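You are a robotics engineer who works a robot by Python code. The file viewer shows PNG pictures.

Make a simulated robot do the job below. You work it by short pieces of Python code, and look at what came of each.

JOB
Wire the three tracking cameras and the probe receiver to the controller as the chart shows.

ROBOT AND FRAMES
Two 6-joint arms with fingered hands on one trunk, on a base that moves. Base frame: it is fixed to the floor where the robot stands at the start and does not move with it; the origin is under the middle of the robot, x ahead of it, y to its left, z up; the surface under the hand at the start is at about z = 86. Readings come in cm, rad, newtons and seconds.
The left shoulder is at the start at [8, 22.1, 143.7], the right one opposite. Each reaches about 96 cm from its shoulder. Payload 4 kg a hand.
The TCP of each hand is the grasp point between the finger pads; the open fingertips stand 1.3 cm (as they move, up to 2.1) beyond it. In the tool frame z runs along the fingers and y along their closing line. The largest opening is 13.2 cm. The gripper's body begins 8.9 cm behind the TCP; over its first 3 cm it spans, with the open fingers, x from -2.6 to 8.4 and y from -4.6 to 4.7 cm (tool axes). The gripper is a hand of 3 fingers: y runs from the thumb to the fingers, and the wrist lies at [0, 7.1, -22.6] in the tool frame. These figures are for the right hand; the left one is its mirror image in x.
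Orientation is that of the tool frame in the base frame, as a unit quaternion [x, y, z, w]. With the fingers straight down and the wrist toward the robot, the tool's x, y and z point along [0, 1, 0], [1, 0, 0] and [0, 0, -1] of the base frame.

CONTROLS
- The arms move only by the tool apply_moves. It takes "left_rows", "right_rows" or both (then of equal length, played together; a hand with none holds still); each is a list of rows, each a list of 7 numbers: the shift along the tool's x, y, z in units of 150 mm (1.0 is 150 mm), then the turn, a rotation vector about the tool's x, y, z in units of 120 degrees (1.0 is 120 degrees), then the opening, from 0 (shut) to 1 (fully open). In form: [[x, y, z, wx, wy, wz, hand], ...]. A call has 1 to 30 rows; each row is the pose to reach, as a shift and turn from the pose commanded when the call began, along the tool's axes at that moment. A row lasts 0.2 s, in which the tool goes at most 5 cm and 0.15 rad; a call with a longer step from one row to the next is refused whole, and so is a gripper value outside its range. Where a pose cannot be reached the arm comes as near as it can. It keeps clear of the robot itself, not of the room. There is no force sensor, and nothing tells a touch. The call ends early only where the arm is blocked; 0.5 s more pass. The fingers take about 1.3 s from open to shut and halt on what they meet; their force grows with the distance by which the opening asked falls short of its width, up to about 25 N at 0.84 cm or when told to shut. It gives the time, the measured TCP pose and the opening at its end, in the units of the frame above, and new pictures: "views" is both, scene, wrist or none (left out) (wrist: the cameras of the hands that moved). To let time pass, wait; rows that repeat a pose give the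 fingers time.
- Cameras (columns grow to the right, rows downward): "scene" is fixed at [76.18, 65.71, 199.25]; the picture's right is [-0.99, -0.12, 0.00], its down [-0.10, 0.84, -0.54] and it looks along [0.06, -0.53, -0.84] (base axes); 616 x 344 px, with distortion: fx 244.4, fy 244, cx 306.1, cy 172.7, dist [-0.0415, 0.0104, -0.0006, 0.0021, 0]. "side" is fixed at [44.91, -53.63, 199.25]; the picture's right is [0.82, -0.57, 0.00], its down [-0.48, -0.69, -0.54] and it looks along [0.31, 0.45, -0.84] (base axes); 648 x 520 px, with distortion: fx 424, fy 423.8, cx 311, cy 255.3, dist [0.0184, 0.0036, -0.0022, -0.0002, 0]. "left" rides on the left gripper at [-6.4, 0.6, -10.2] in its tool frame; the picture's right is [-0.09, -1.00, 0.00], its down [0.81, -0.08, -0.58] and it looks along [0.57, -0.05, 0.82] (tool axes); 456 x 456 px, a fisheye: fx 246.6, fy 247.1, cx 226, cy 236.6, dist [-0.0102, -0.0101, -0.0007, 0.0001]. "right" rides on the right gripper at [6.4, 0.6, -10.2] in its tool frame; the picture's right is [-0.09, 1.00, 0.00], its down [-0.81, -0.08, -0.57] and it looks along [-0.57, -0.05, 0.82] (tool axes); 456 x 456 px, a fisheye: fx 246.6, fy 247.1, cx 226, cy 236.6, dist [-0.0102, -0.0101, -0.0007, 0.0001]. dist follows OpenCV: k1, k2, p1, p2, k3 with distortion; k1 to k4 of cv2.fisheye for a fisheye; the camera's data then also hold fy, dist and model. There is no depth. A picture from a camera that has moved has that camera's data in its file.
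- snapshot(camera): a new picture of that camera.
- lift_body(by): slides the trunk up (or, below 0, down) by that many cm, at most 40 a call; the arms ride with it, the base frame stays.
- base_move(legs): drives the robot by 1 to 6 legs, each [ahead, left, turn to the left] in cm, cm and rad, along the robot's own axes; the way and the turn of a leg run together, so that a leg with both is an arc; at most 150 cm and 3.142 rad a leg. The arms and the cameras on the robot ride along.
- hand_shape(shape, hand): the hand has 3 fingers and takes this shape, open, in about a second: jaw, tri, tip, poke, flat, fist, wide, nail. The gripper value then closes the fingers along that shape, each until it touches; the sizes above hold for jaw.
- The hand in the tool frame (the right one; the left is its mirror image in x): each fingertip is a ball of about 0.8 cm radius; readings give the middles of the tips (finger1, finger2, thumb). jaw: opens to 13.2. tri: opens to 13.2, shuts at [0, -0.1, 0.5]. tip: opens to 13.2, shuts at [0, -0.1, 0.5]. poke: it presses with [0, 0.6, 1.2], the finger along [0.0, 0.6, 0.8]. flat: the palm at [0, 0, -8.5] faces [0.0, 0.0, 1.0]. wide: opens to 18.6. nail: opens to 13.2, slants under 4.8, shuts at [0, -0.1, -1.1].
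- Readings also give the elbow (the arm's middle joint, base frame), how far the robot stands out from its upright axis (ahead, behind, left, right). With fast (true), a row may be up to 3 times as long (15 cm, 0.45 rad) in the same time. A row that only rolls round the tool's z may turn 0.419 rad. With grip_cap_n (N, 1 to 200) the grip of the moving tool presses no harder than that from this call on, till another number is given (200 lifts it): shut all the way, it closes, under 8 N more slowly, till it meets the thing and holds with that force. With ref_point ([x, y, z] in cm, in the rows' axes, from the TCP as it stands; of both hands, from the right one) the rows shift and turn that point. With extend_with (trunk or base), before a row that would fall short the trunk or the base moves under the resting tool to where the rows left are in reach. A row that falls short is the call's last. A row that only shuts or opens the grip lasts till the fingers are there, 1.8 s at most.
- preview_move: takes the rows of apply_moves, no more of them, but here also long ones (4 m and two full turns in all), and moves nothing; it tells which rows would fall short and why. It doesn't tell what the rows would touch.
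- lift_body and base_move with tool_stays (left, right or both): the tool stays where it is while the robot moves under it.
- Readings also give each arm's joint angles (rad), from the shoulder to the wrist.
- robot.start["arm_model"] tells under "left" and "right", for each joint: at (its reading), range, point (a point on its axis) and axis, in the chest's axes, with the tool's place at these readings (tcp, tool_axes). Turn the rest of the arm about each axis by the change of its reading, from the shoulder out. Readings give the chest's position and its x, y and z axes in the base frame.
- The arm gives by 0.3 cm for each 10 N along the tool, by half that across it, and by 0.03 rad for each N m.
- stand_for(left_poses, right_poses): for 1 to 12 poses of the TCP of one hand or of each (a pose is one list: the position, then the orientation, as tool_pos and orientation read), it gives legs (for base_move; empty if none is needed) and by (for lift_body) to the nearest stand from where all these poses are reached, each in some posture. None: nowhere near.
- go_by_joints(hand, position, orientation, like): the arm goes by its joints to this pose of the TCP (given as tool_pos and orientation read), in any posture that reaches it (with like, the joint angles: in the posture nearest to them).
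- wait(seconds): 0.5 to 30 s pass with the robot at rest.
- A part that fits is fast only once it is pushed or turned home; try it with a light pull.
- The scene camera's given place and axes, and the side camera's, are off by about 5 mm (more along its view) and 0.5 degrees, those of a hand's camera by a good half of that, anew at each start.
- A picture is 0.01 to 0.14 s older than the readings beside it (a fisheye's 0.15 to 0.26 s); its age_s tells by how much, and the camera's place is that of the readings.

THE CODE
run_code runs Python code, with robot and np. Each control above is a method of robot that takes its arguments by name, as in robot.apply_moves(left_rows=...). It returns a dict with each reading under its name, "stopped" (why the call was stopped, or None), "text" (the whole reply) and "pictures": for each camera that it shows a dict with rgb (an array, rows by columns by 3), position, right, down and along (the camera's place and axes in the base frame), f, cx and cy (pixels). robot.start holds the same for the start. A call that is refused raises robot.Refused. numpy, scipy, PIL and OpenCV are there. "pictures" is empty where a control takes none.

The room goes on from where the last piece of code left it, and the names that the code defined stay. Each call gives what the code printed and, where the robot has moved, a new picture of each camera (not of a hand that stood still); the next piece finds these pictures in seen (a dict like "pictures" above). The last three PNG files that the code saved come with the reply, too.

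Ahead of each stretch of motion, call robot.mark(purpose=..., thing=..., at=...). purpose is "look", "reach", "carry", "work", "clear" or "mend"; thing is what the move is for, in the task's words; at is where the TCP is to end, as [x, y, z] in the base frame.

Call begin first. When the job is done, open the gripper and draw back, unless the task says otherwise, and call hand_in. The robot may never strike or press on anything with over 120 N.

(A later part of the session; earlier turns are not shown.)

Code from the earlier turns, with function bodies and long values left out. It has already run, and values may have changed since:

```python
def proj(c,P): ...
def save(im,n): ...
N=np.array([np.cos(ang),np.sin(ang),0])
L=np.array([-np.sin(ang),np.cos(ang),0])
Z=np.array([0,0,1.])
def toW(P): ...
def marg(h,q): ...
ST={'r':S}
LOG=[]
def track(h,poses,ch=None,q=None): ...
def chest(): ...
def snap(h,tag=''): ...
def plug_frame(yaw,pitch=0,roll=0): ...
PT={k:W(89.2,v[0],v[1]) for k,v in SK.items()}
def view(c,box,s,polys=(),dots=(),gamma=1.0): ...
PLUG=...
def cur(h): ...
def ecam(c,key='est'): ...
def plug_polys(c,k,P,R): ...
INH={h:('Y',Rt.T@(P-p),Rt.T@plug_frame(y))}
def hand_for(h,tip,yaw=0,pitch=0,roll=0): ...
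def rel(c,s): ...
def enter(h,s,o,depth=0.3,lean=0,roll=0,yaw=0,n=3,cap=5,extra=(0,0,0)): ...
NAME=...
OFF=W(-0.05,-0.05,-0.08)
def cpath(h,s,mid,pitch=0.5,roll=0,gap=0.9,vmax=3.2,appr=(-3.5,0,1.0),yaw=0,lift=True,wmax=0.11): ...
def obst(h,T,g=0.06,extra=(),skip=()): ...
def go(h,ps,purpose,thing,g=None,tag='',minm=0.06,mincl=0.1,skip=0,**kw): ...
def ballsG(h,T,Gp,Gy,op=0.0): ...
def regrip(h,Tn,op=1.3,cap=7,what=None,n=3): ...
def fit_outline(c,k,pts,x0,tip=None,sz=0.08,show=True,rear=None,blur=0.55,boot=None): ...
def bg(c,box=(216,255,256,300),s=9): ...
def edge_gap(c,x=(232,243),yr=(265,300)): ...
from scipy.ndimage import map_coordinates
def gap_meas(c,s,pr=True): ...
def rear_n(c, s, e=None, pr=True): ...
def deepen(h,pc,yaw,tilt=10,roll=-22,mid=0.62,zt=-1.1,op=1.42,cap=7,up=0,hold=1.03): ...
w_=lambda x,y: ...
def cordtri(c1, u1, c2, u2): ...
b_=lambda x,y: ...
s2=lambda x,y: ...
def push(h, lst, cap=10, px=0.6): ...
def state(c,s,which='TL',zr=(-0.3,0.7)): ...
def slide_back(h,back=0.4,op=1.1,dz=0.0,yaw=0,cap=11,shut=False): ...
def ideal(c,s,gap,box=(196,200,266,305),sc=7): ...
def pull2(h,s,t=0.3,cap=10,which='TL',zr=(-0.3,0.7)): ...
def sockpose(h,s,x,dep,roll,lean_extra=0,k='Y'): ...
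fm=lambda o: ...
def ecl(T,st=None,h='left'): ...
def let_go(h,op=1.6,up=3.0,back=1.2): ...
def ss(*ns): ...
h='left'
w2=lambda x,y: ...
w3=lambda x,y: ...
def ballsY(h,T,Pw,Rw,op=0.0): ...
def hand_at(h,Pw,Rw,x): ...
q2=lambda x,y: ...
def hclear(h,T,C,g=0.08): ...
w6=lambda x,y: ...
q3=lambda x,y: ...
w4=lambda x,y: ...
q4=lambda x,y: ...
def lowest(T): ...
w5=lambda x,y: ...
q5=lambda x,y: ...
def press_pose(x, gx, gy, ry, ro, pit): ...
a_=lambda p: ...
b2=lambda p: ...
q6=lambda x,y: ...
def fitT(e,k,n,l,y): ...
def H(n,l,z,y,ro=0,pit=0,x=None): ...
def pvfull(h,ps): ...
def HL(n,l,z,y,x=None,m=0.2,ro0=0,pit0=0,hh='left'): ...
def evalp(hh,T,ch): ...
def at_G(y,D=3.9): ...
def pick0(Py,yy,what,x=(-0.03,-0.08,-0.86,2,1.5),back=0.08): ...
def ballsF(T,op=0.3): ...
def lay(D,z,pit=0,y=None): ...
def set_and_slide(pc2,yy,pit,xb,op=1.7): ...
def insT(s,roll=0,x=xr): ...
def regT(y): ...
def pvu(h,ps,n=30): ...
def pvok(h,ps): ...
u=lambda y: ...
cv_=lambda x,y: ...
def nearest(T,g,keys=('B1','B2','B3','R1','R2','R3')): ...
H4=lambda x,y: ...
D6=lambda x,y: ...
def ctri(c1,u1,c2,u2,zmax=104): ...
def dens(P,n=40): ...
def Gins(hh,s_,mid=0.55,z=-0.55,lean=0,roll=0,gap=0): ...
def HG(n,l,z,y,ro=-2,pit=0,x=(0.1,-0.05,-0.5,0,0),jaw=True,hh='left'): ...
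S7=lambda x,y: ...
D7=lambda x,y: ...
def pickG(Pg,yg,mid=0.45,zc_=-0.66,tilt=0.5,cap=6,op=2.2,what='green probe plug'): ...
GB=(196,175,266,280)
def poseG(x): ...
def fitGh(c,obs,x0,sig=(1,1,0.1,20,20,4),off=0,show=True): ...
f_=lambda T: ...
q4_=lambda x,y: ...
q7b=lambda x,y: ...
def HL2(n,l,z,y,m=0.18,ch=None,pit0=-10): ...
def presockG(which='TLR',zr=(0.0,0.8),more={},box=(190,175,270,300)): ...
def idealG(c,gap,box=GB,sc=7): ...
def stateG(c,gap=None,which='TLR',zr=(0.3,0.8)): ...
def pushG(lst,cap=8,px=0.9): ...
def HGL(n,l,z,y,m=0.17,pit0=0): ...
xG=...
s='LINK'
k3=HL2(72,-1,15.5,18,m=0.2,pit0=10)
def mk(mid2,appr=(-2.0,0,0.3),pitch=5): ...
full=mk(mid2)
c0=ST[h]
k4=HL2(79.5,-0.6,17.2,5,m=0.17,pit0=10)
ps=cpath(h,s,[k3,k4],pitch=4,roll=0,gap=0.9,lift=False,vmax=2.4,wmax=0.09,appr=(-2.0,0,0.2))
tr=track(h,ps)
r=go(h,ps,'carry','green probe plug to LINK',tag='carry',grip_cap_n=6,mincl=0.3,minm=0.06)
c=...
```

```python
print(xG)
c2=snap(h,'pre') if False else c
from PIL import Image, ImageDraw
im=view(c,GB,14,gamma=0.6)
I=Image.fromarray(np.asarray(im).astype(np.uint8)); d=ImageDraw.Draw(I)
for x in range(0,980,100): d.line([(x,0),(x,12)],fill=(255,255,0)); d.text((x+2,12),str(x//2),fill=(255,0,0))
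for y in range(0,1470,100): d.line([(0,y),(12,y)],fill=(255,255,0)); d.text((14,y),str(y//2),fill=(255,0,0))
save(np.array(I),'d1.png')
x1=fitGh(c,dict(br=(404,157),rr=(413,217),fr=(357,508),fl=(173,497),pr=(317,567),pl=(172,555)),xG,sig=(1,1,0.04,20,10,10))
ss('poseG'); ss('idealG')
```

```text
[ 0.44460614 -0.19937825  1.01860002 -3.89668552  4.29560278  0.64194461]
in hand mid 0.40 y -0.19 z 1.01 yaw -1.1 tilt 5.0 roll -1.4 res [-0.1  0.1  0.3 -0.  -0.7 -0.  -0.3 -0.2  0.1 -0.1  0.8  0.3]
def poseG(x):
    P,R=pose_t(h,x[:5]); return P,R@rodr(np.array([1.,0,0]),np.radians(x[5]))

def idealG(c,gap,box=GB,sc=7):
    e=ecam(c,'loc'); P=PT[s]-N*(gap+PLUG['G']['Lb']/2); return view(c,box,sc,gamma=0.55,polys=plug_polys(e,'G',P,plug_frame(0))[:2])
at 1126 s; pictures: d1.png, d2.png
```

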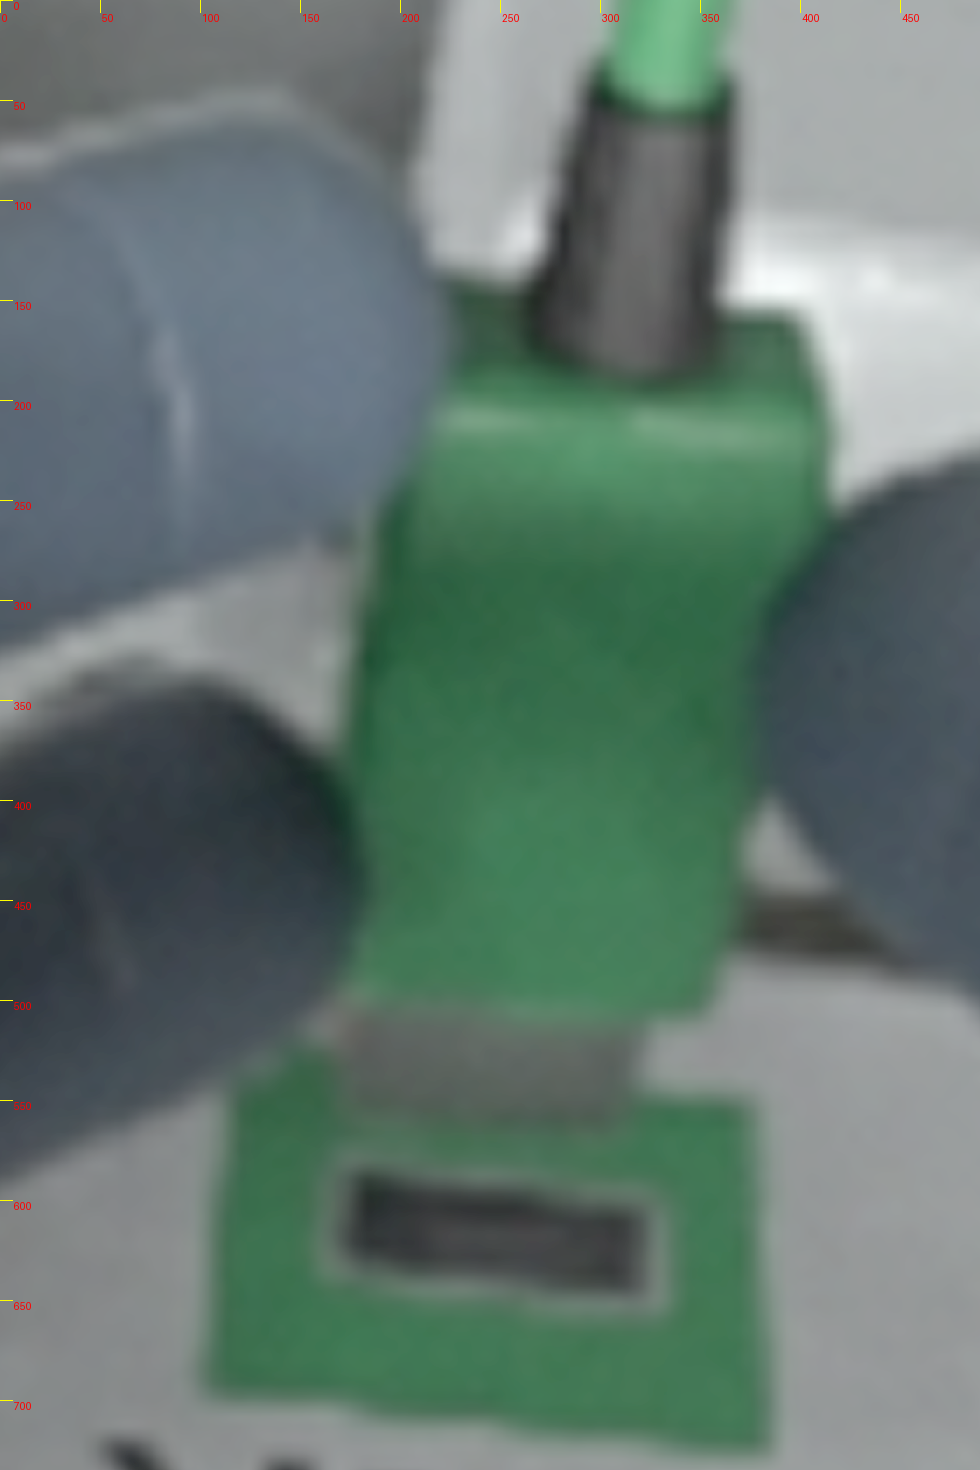

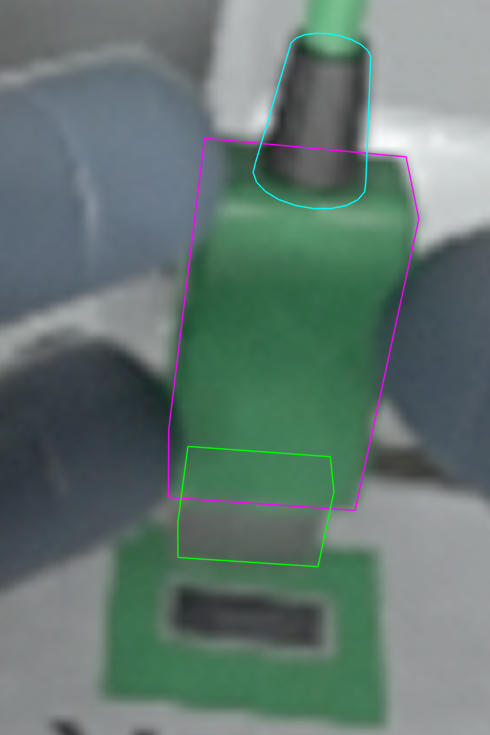

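```python
xG=x1; INH[h]=('G',*poseG(xG)); o=rel(c,s)
k,Pt,Rp=INH[h]; Rw=c['loc'][1]@Rp; w=toW(Rw[:,0]); yaw=np.degrees(np.arctan2(w[1],w[0])); roll=np.degrees(np.arcsin(Rw[2,1]))
print(yaw,roll,NAME[s])
c0=ST[h]; c=enter(h,s,o,depth=0.2,lean=-1,yaw=-yaw*0.8,roll=-roll*0.5,cap=7,extra=(0,-0.03,0.1))
o=stateG(c)
```

```text
tip-socket [-0.91 -0.15 -0.06] yaw 2.7 pitch 3.3 roll -2.3 lean 8.3
2.6780758252095027 -2.2730984257620315 LINK
clear (0.7, 2, 2, 0.17)
left W [ 86.54   0.33 104.02] err [-0.13  0.1   0.1 ] [-0.1  0.2  0.1] open 1.2 [[-1.24, 1.23, 0.46], [1.15, 1.27, 0.56], [0.01, -1.56, 0.44]] t 1127.7
loc-cmd [-0.18 -0.25  0.03] loc-meas [-0.05 -0.36 -0.07] res {'T': -0.0, 'L': -0.0, 'R': -0.01}
LINK plate edge 0.99 (1.00) body 0.07 slope 0.99 -> gap 0.31
tip-socket [0.02 0.03 0.21] yaw 0.6 pitch 2.2 roll -1.3 lean 7.2
{'tip': 0.65, 'face': 0.86, 'lens': 12.72, '': 9.0}
at 1128 s; pictures: scene, left, side, d1.png
```

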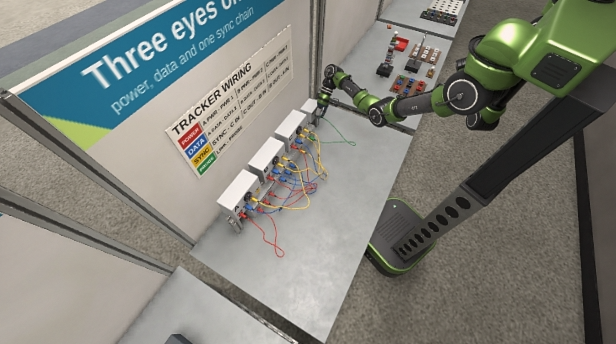

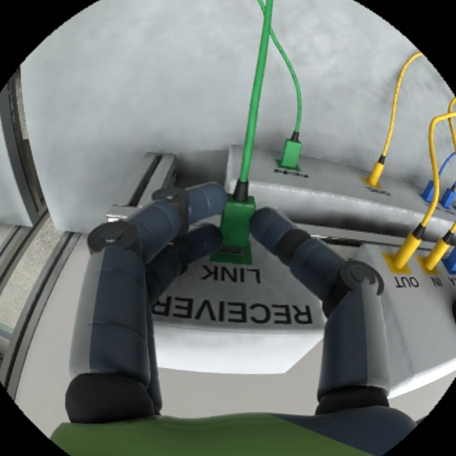

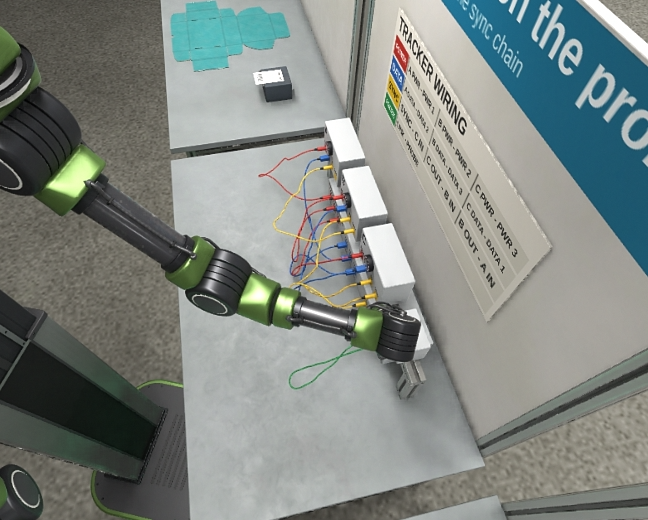

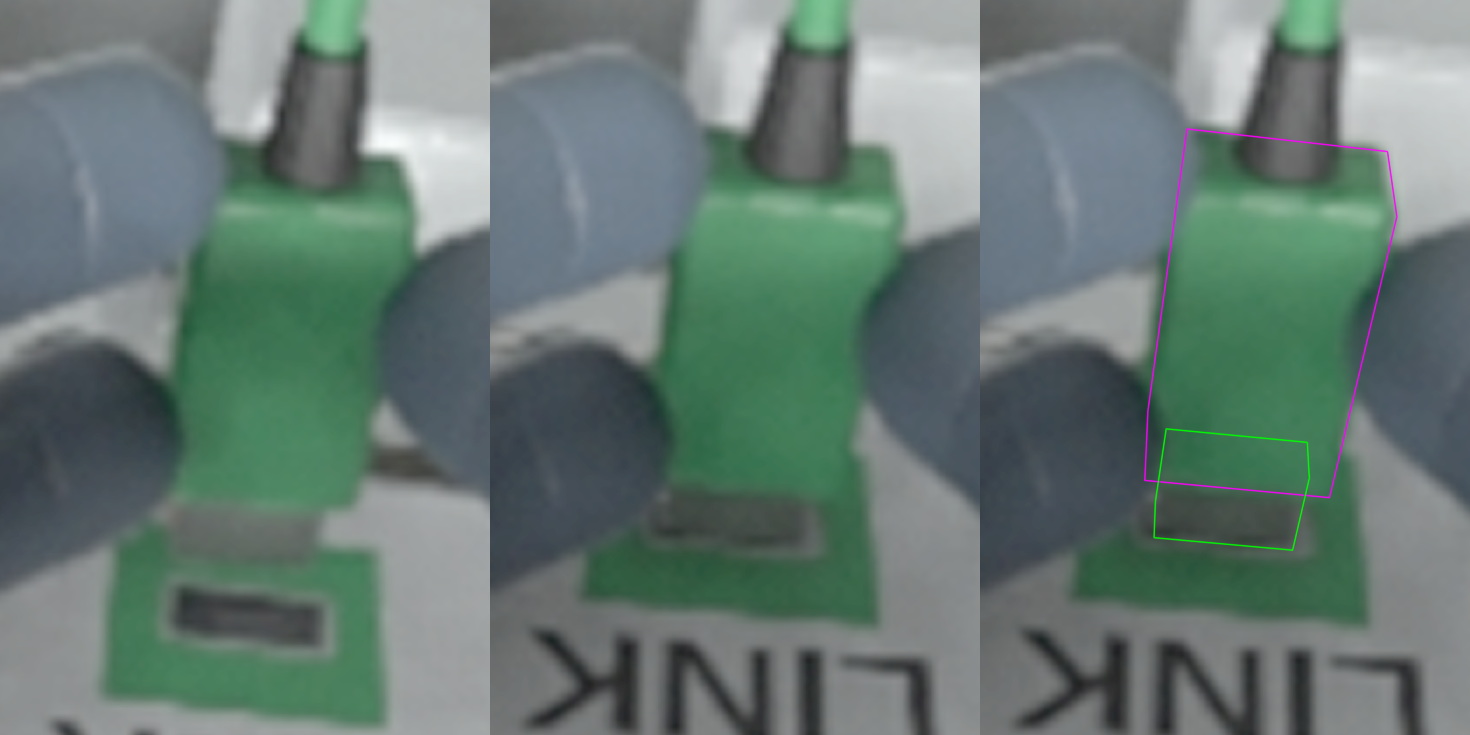

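```python
e=ecam(c,'loc'); S=PT[s]
ho=np.array([S+L*a*0.6+Z*b*0.23 for a,b in((-1,-1),(-1,1),(1,1),(1,-1))])
bx=(205,228,260,270)
save(np.vstack([view(c,bx,18,gamma=0.5),view(c,bx,18,gamma=0.5,polys=[(proj(e,ho),(255,0,0))])]),'d1.png')
save(np.hstack([idealG(c,g) for g in (0.85,0.7,0.55)]),'d3.png')
x2=fitGh(c,dict(br=(402,149),rr=(413,213),fr=(355,496),fl=(175,484)),xG,sig=(1,1,0.04,20,10,10))
```

```text
in hand mid 0.33 y -0.19 z 1.01 yaw 0.1 tilt 7.7 roll -0.7 res [ 0.1  0.  -0.  -0.   0.1 -0.1 -0.1  0.1]
at 1128 s; pictures: d1.png, d3.png, d2.png
```

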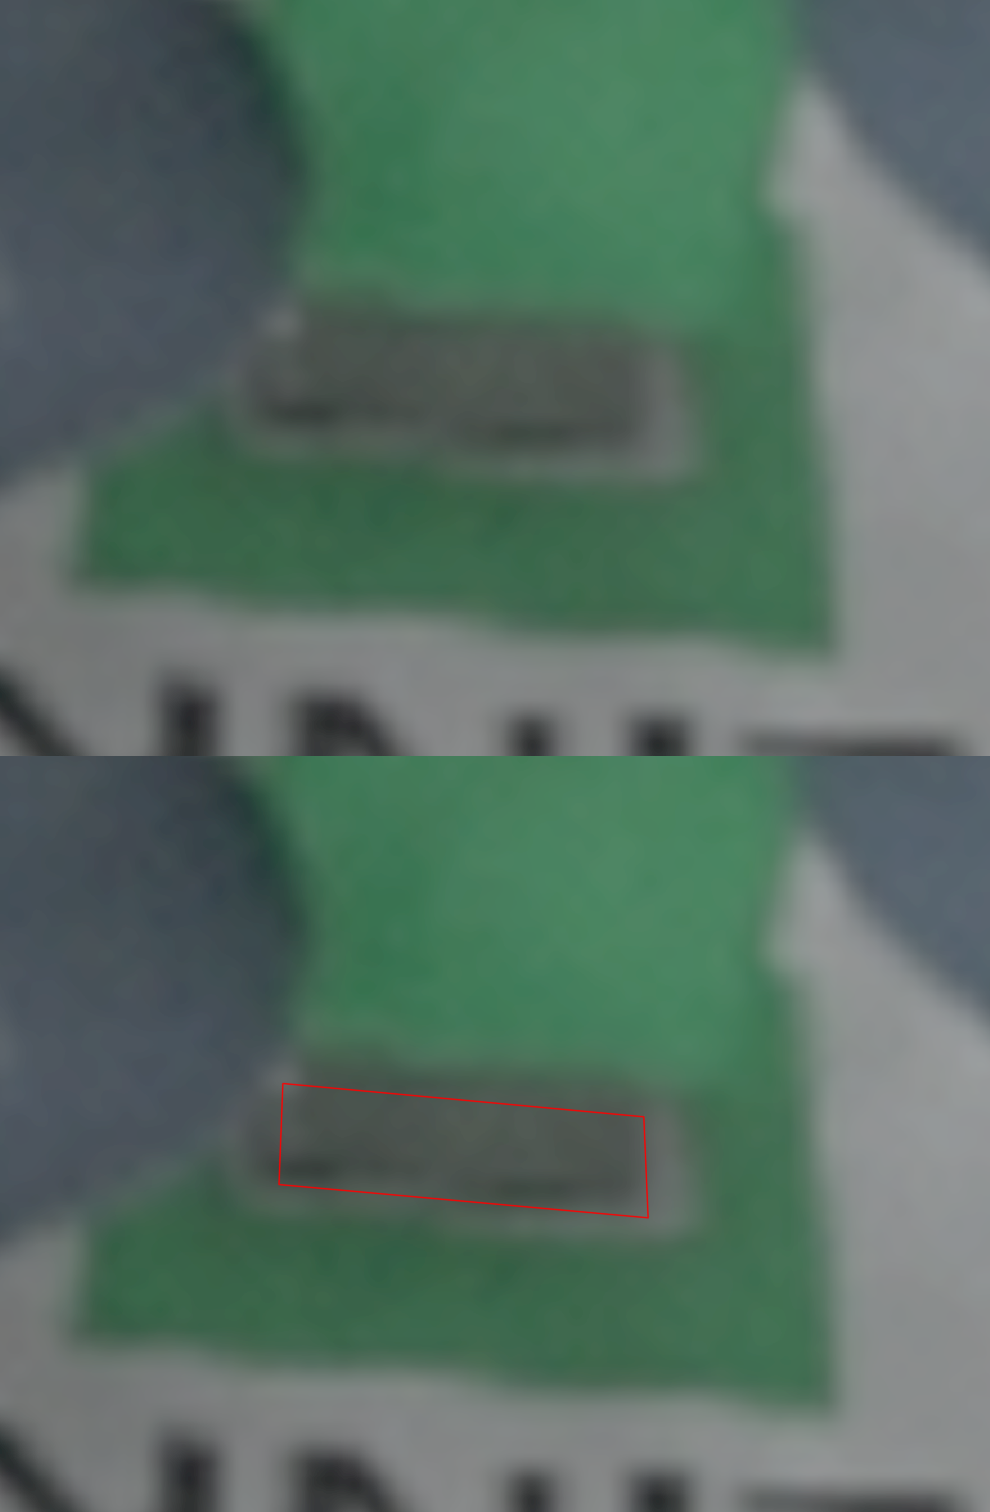

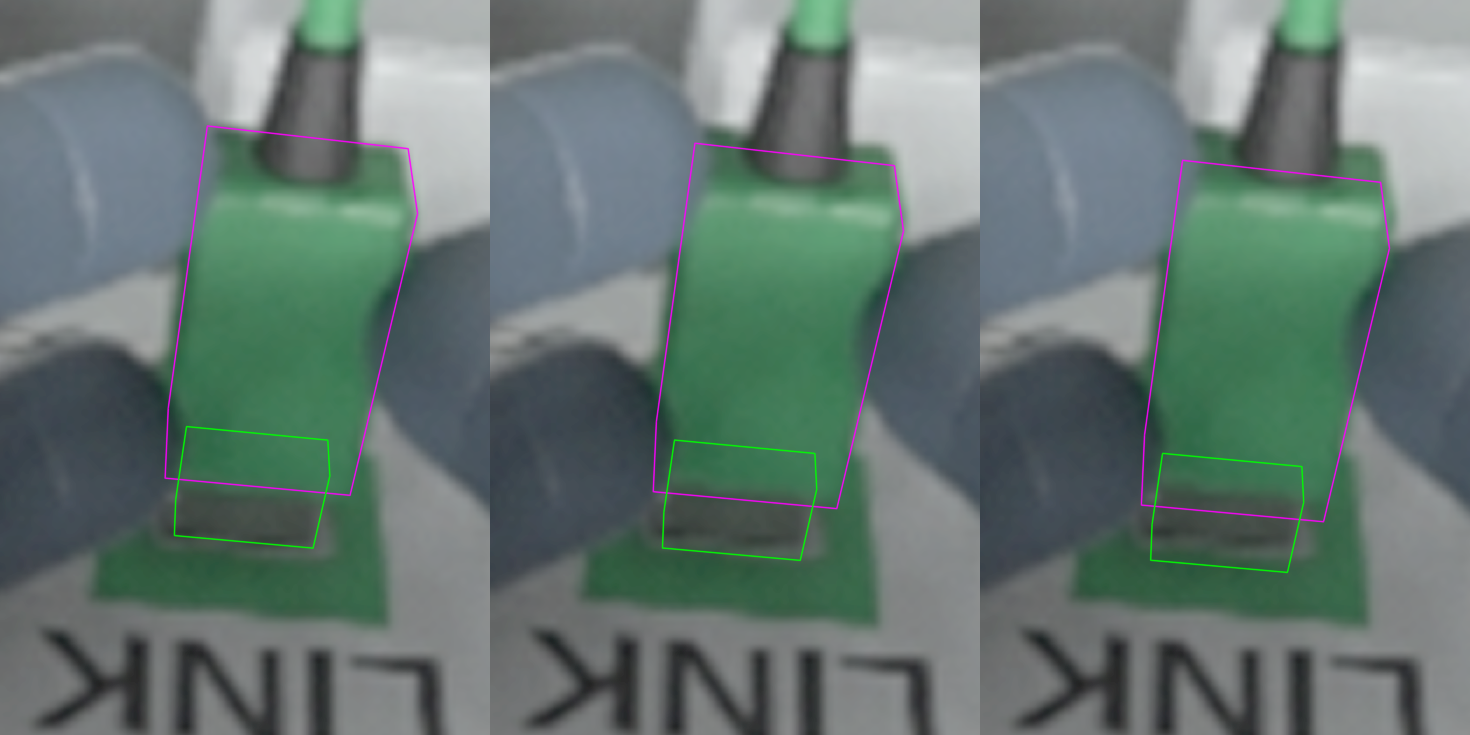

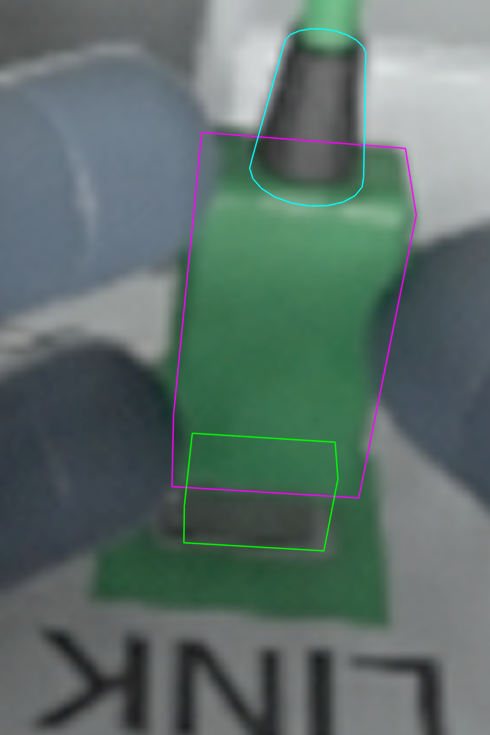

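```python
idx=[i for i,q in enumerate(LOG) if q['name']=='left' and 'loc' in q][-14:]
for i in idx:
    q=LOG[i]; print(i,q['tag'],toW(q['loc'][0]).round(2),'err',toW(q['meas'][0]-q['est'][0]).round(2),'lean %.1f'%np.degrees(np.arcsin(q['loc'][1][:,2]@N)))
print(toW(PT['PROBE']),toW(PT['LINK']))
```

```text
665 ins [ 85.89  34.07 101.87] err [-0.08 -0.05 -0.03] lean 12.7
666 ins [ 86.63  34.06 102.07] err [-0.45  0.05 -0.05] lean 14.0
667 ins [ 87.28  34.06 102.05] err [-0.48  0.06 -0.05] lean 14.2
668 ins [ 87.38  34.02 102.03] err [-0.58  0.09 -0.02] lean 15.0
669 ins [ 87.21  33.98 102.1 ] err [ 0.23 -0.01  0.15] lean 15.2
688 carry [85.37  6.01 90.39] err [-0.04  0.07 -0.02] lean 13.2
689 ins [86.24  6.2  90.45] err [-0.27  0.14 -0.19] lean 13.3
690 ins [86.39  6.06 90.58] err [-0.27  0.03 -0.18] lean 13.3
691 ins [86.51  6.08 90.62] err [-0.63 -0.01 -0.1 ] lean 13.2
692 ins [86.89  6.07 90.58] err [-0.38 -0.01 -0.13] lean 13.8
693 ins [87.12  6.13 90.54] err [-0.67  0.01 -0.14] lean 13.8
694 ins [86.96  6.18 90.6 ] err [0.24 0.02 0.02] lean 14.3
700 carry [ 85.56  -0.3  103.62] err [-0.02  0.02 -0.03] lean 8.3
701 ins [ 86.5   -0.03 103.95] err [-0.13  0.1   0.1 ] lean 7.2
[89.21368704  6.22084259 89.86165701] [ 89.20775536   0.16946728 102.87084589]
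at 1128 s; pictures: none, as the robot has not moved
```

```python
bx=(205,228,260,270)
rows=[]
for ii in ((689,690),(691,701)):
    rows.append(np.hstack([view(LOG[i],bx,12,gamma=0.5) for i in ii]))
save(np.vstack(rows),'d1.png')
def idealS(q,ss_,gap,box=GB,sc=5):
    e=ecam(q,'loc'); P=PT[ss_]-N*(gap+PLUG['G']['Lb']/2); return view(q,box,sc,gamma=0.55,polys=plug_polys(e,'G',P,plug_frame(0))[:2])
save(np.hstack([idealS(LOG[689],'PROBE',0.84),idealS(LOG[690],'PROBE',0.84),idealS(LOG[691],'PROBE',0.5),idealS(LOG[693],'PROBE',0.0)]),'d2.png')
```

```text
at 1128 s; pictures: d1.png, d2.png
```

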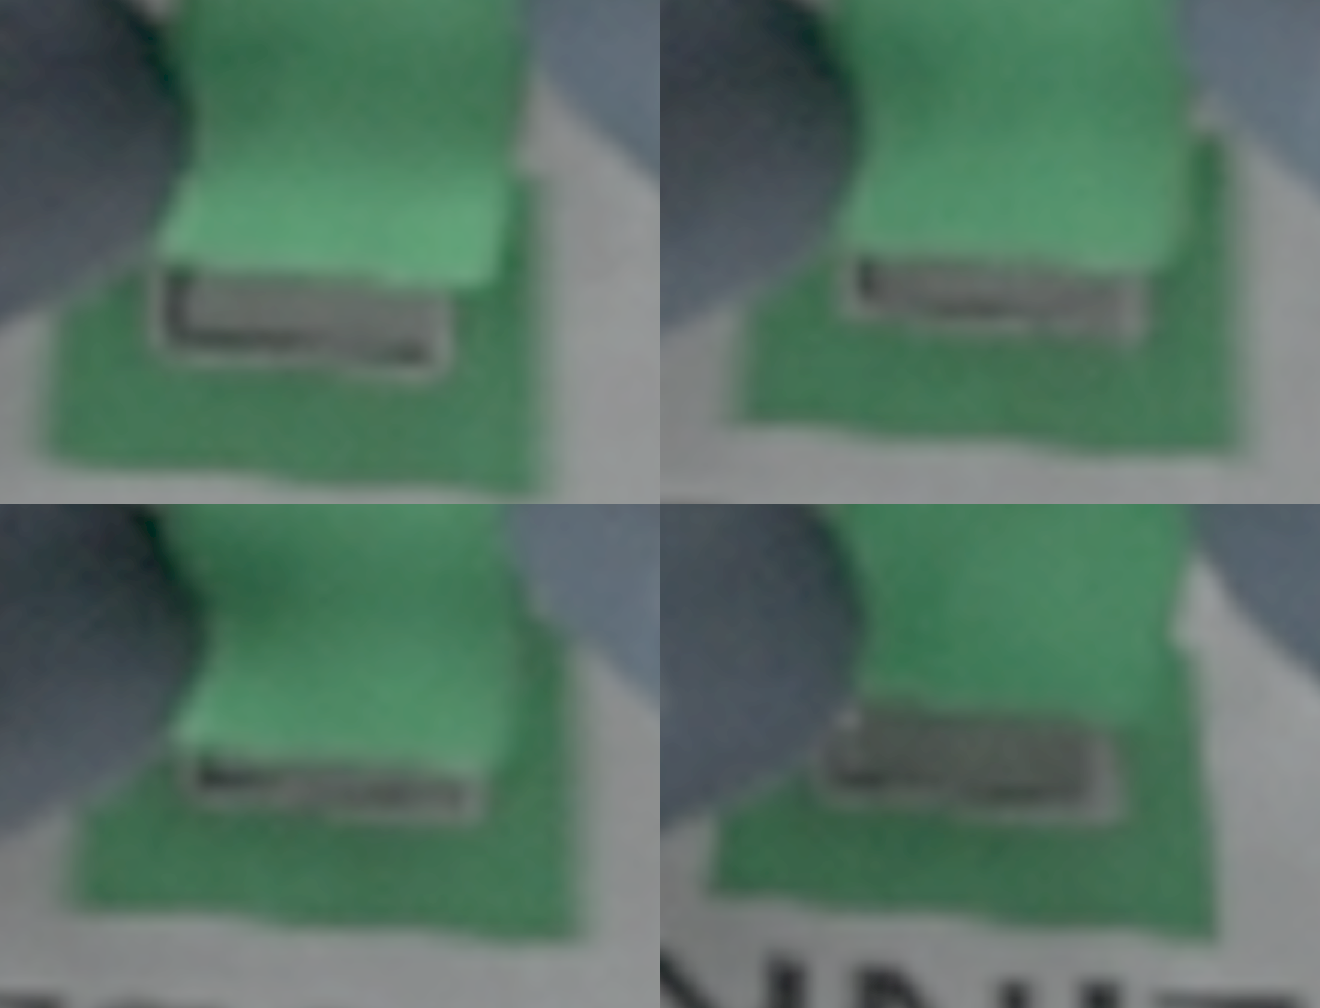

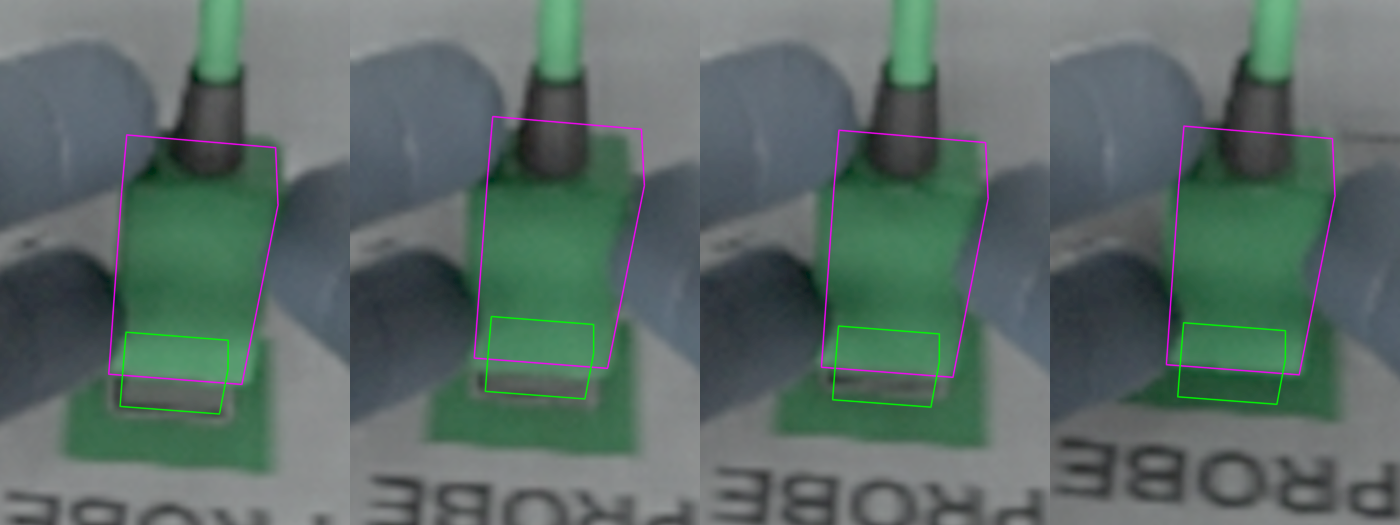

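```python
c0=ST[h]; robot.mark(purpose='work',thing='green probe plug into LINK',at=(cur(h)[0]+N*0.25).tolist())
c=pushG([((0.05,-0.06,0.0),0,2),((0.2,0,0),0,2)],cap=7)
o=stateG(c)
save(np.hstack([view(q,(205,228,260,270),12,gamma=0.5) for q in (c0,c)]),'d2.png')
```

```text
left W [ 86.69   0.16 103.99] err [-0.23 -0.    0.07] [-0.2  0.2  0.1] open 1.19 [[-1.24, 1.23, 0.46], [1.15, 1.27, 0.56], [0.01, -1.56, 0.44]] t 1128.9
loc-cmd [-0.32 -0.28 -0.03] loc-meas [-0.08 -0.28 -0.09] res {'T': 0.0, 'L': -0.0, 'R': -0.0}
LINK plate edge 0.99 (1.00) body 0.05 slope 0.99 -> gap 0.33
tip-socket [ 0.13 -0.06  0.15] yaw 0.6 pitch 2.2 roll -1.3 lean 7.1
{'tip': 0.53, 'face': 0.75, 'lens': 12.79, '': 9.0}
at 1129 s; pictures: scene, side, d1.png, d2.png
```

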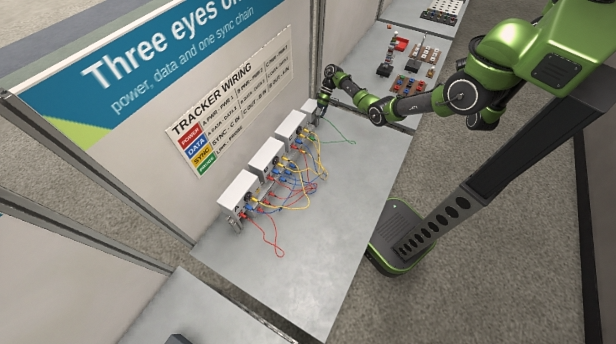

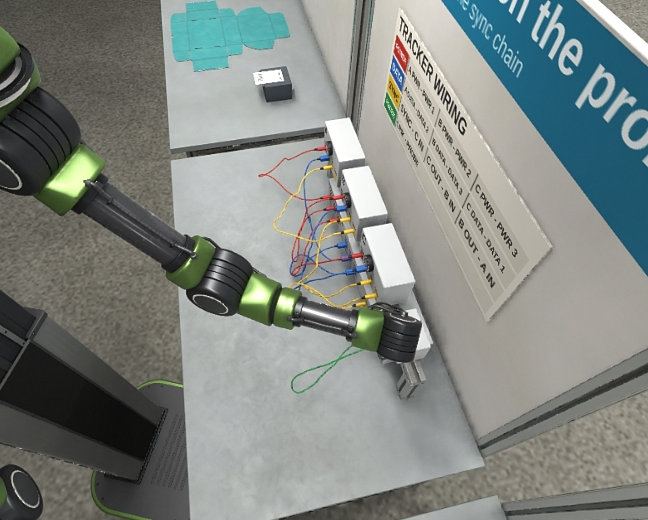

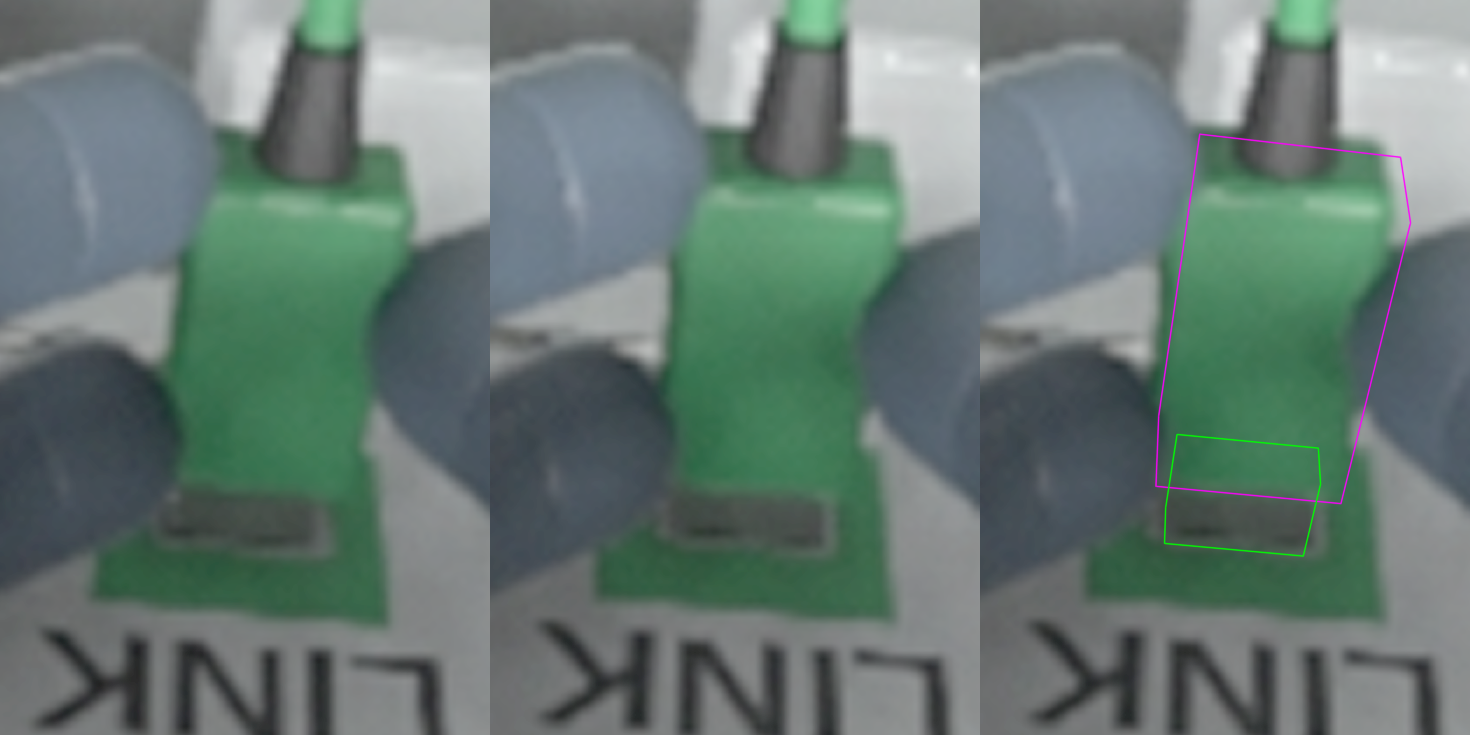

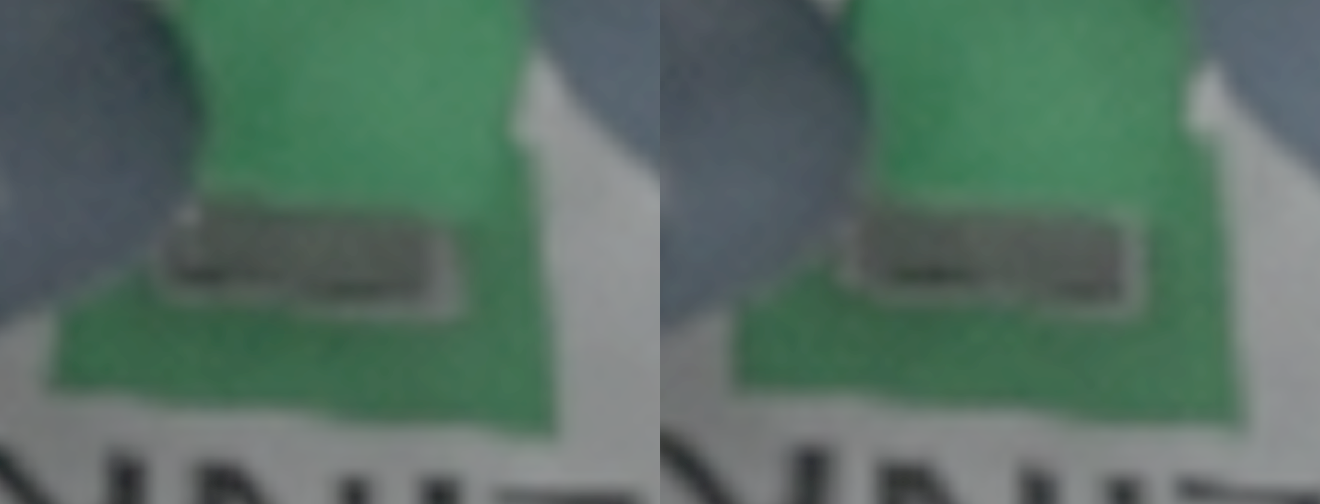

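```python
import matplotlib; matplotlib.use('Agg')
```

```text
Traceback (most recent call last):
  File "code821", line 1, in <module>
    import matplotlib; matplotlib.use('Agg')
    ^^^^^^^^^^^^^^^^^
ModuleNotFoundError: No module named 'matplotlib'
at 1129 s; pictures: none, as the robot has not moved
```

```python
def rect(q,ss_,sc=200,lr=(-1.3,1.3),zr=(1.2,-1.0),gamma=0.5):
    e=ecam(q,'loc'); ls=np.arange(lr[0],lr[1],1/sc); zs=np.arange(zr[1],zr[0],1/sc)
    P=PT[ss_]+ls[None,:,None]*L+zs[:,None,None]*Z; uv=proj(e,P.reshape(-1,3))
    im=np.stack([map_coordinates(q['rgb'][...,j].astype(float),uv[:,::-1].T,order=3) for j in range(3)],1).reshape(len(zs),len(ls),3)
    im=np.clip(im/np.percentile(im,99),0,1)**gamma*255; I=Image.fromarray(im.astype(np.uint8)); d=ImageDraw.Draw(I)
    for z in np.arange(-1,1.21,0.2): d.line([(0,(z-zr[1])*sc),(14,(z-zr[1])*sc)],fill=(255,0,0)); d.text((16,(z-zr[1])*sc-5),'%.1f'%z,fill=(255,255,0))
    for l in np.arange(-1.2,1.21,0.2): d.line([((l-lr[0])*sc,0),((l-lr[0])*sc,10)],fill=(255,0,0)); d.text(((l-lr[0])*sc-8,12),'%.1f'%l,fill=(255,255,0))
    return np.array(I)
iL=[i for i,q in enumerate(LOG) if q['name']=='left' and 'loc' in q][-3:]
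save(np.vstack([np.hstack([rect(LOG[i],'PROBE') for i in (688,689,690)]),np.hstack([rect(LOG[i],'LINK') for i in iL])]),'d1.png')
def prof(q,ss_):
    e=ecam(q,'loc'); zs=np.arange(-0.8,0.61,0.05); out=[]
    for z in zs:
        P=PT[ss_]+np.linspace(-0.4,0.4,17)[:,None]*L+z*Z; uv=proj(e,P); out.append([map_coordinates(q['rgb'][...,j].astype(float),uv[:,::-1].T,order=3).mean() for j in range(3)])
    return zs,np.array(out)
for i,ss_ in ((688,'PROBE'),(689,'PROBE'),(690,'PROBE'),(691,'PROBE'))+tuple((i,'LINK') for i in iL):
    zs,p=prof(LOG[i],ss_); print(i,'R',p[:,0].round().astype(int).tolist())
print(zs.round(2).tolist())
```

```text
688 R [44, 45, 44, 41, 38, 35, 34, 36, 42, 45, 35, 22, 12, 10, 10, 11, 13, 12, 11, 15, 25, 41, 49, 44, 35, 29, 26, 25, 25]
689 R [29, 31, 32, 33, 33, 33, 34, 35, 37, 41, 41, 38, 35, 36, 38, 40, 40, 39, 35, 29, 27, 32, 36, 31, 23, 20, 19, 19, 19]
690 R [25, 25, 26, 26, 26, 27, 28, 28, 28, 29, 30, 33, 35, 36, 35, 34, 36, 38, 37, 33, 30, 32, 34, 28, 22, 19, 18, 17, 18]
691 R [18, 19, 20, 20, 21, 22, 23, 23, 24, 24, 25, 25, 26, 28, 31, 33, 32, 30, 28, 28, 28, 29, 29, 25, 19, 16, 15, 15, 15]
700 R [39, 36, 35, 34, 32, 32, 34, 40, 45, 44, 35, 26, 20, 21, 25, 28, 28, 26, 26, 30, 40, 51, 55, 46, 36, 31, 28, 27, 27]
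701 R [16, 16, 16, 16, 17, 19, 20, 21, 21, 21, 21, 22, 24, 24, 24, 23, 23, 22, 20, 20, 22, 25, 25, 21, 16, 13, 12, 13, 13]
702 R [19, 19, 18, 18, 18, 19, 21, 24, 26, 27, 27, 26, 26, 26, 26, 26, 25, 24, 22, 21, 23, 25, 25, 22, 17, 15, 14, 15, 15]
[-0.8, -0.75, -0.7, -0.65, -0.6, -0.55, -0.5, -0.45, -0.4, -0.35, -0.3, -0.25, -0.2, -0.15, -0.1, -0.05, 0.0, 0.05, 0.1, 0.15, 0.2, 0.25, 0.3, 0.35, 0.4, 0.45, 0.5, 0.55, 0.6]
at 1129 s; pictures: d1.png
```

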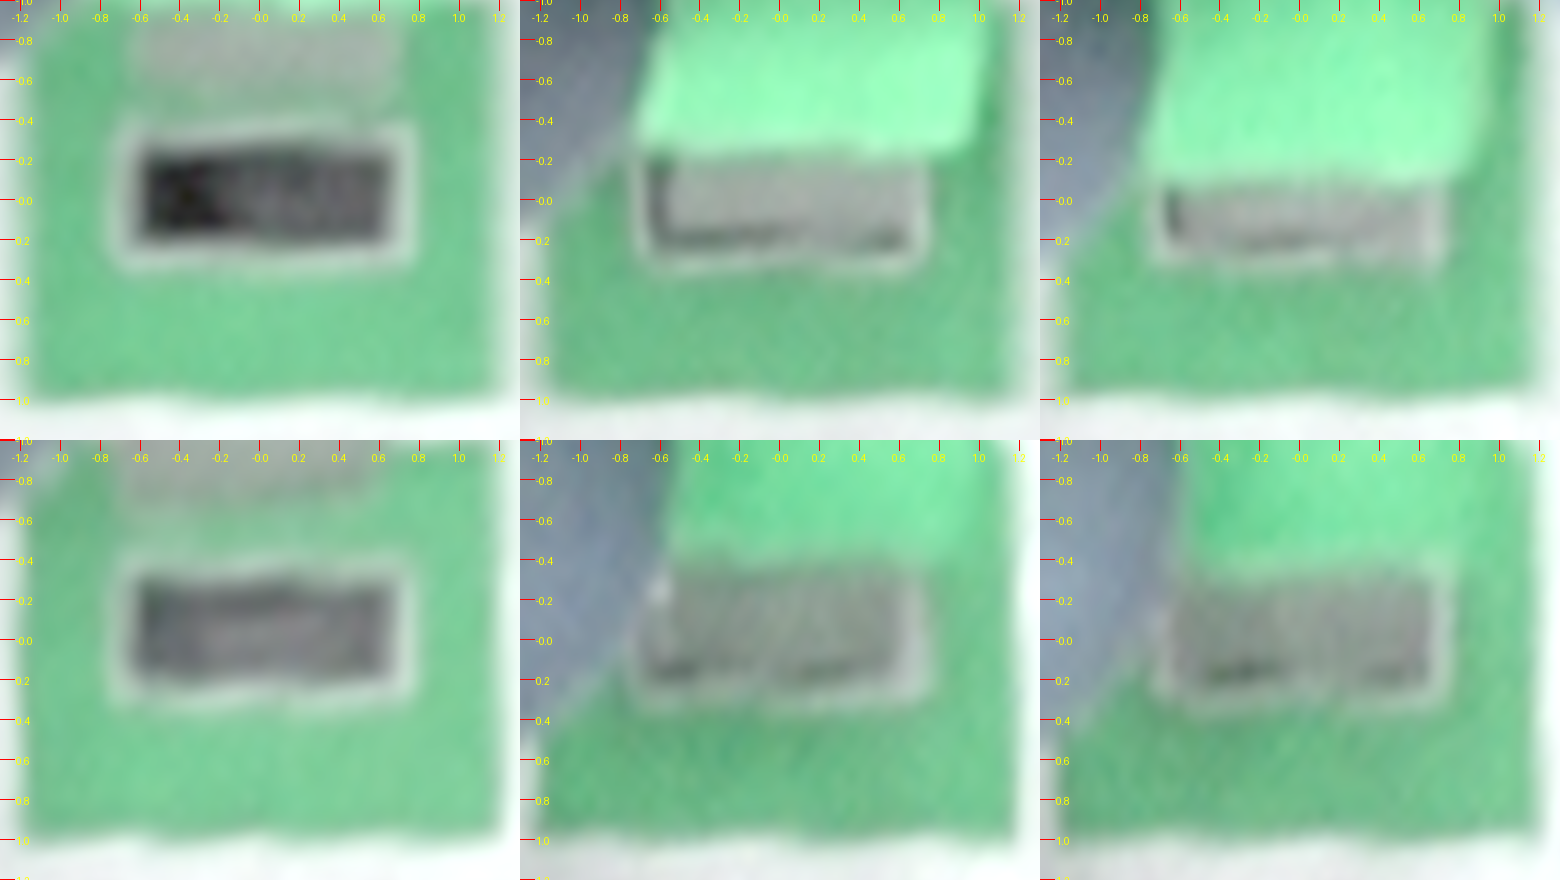

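```python
c0=ST[h]; robot.mark(purpose='work',thing='green probe plug into LINK',at=(cur(h)[0]+N*0.1+Z*0.09).tolist())
c=pushG([((0.0,0.02,0.09),0.3,3),((0.1,0,0),0,2)],cap=7)
o=stateG(c)
save(np.hstack([rect(q,s) for q in (c0,c)]),'d2.png')
zs,p=prof(c,s); print(p[:,0].round().astype(int).tolist()); print(PLUG['G'])
```

```text
left W [ 86.74   0.15 104.07] err [-0.28 -0.04  0.06] [-0.2  0.5  0.1] open 1.19 [[-1.24, 1.23, 0.46], [1.18, 1.23, 0.53], [0.01, -1.56, 0.44]] t 1130.0
loc-cmd [-0.43 -0.35  0.02] loc-meas [-0.14 -0.31 -0.04] res {'T': -0.0, 'L': -0.03, 'R': -0.03}
LINK plate edge 1.01 (1.00) body 0.04 slope 1.01 -> gap 0.35
tip-socket [ 0.12 -0.1   0.28] yaw 0.6 pitch 2.2 roll -1.3 lean 7.2
{'tip': 0.55, 'face': 0.76, 'lens': 12.84, '': 9.0}
[18, 18, 18, 18, 18, 18, 19, 21, 23, 23, 22, 22, 22, 23, 23, 23, 23, 22, 20, 20, 23, 26, 24, 20, 16, 14, 13, 14, 14]
{'w': 1.47, 't': 0.82, 'Lb': 2.74, 'pin': 0.84, 'pw': 1.16, 'pt': 0.42, 'round': False}
at 1130 s; pictures: scene, side, d1.png, d2.png
```

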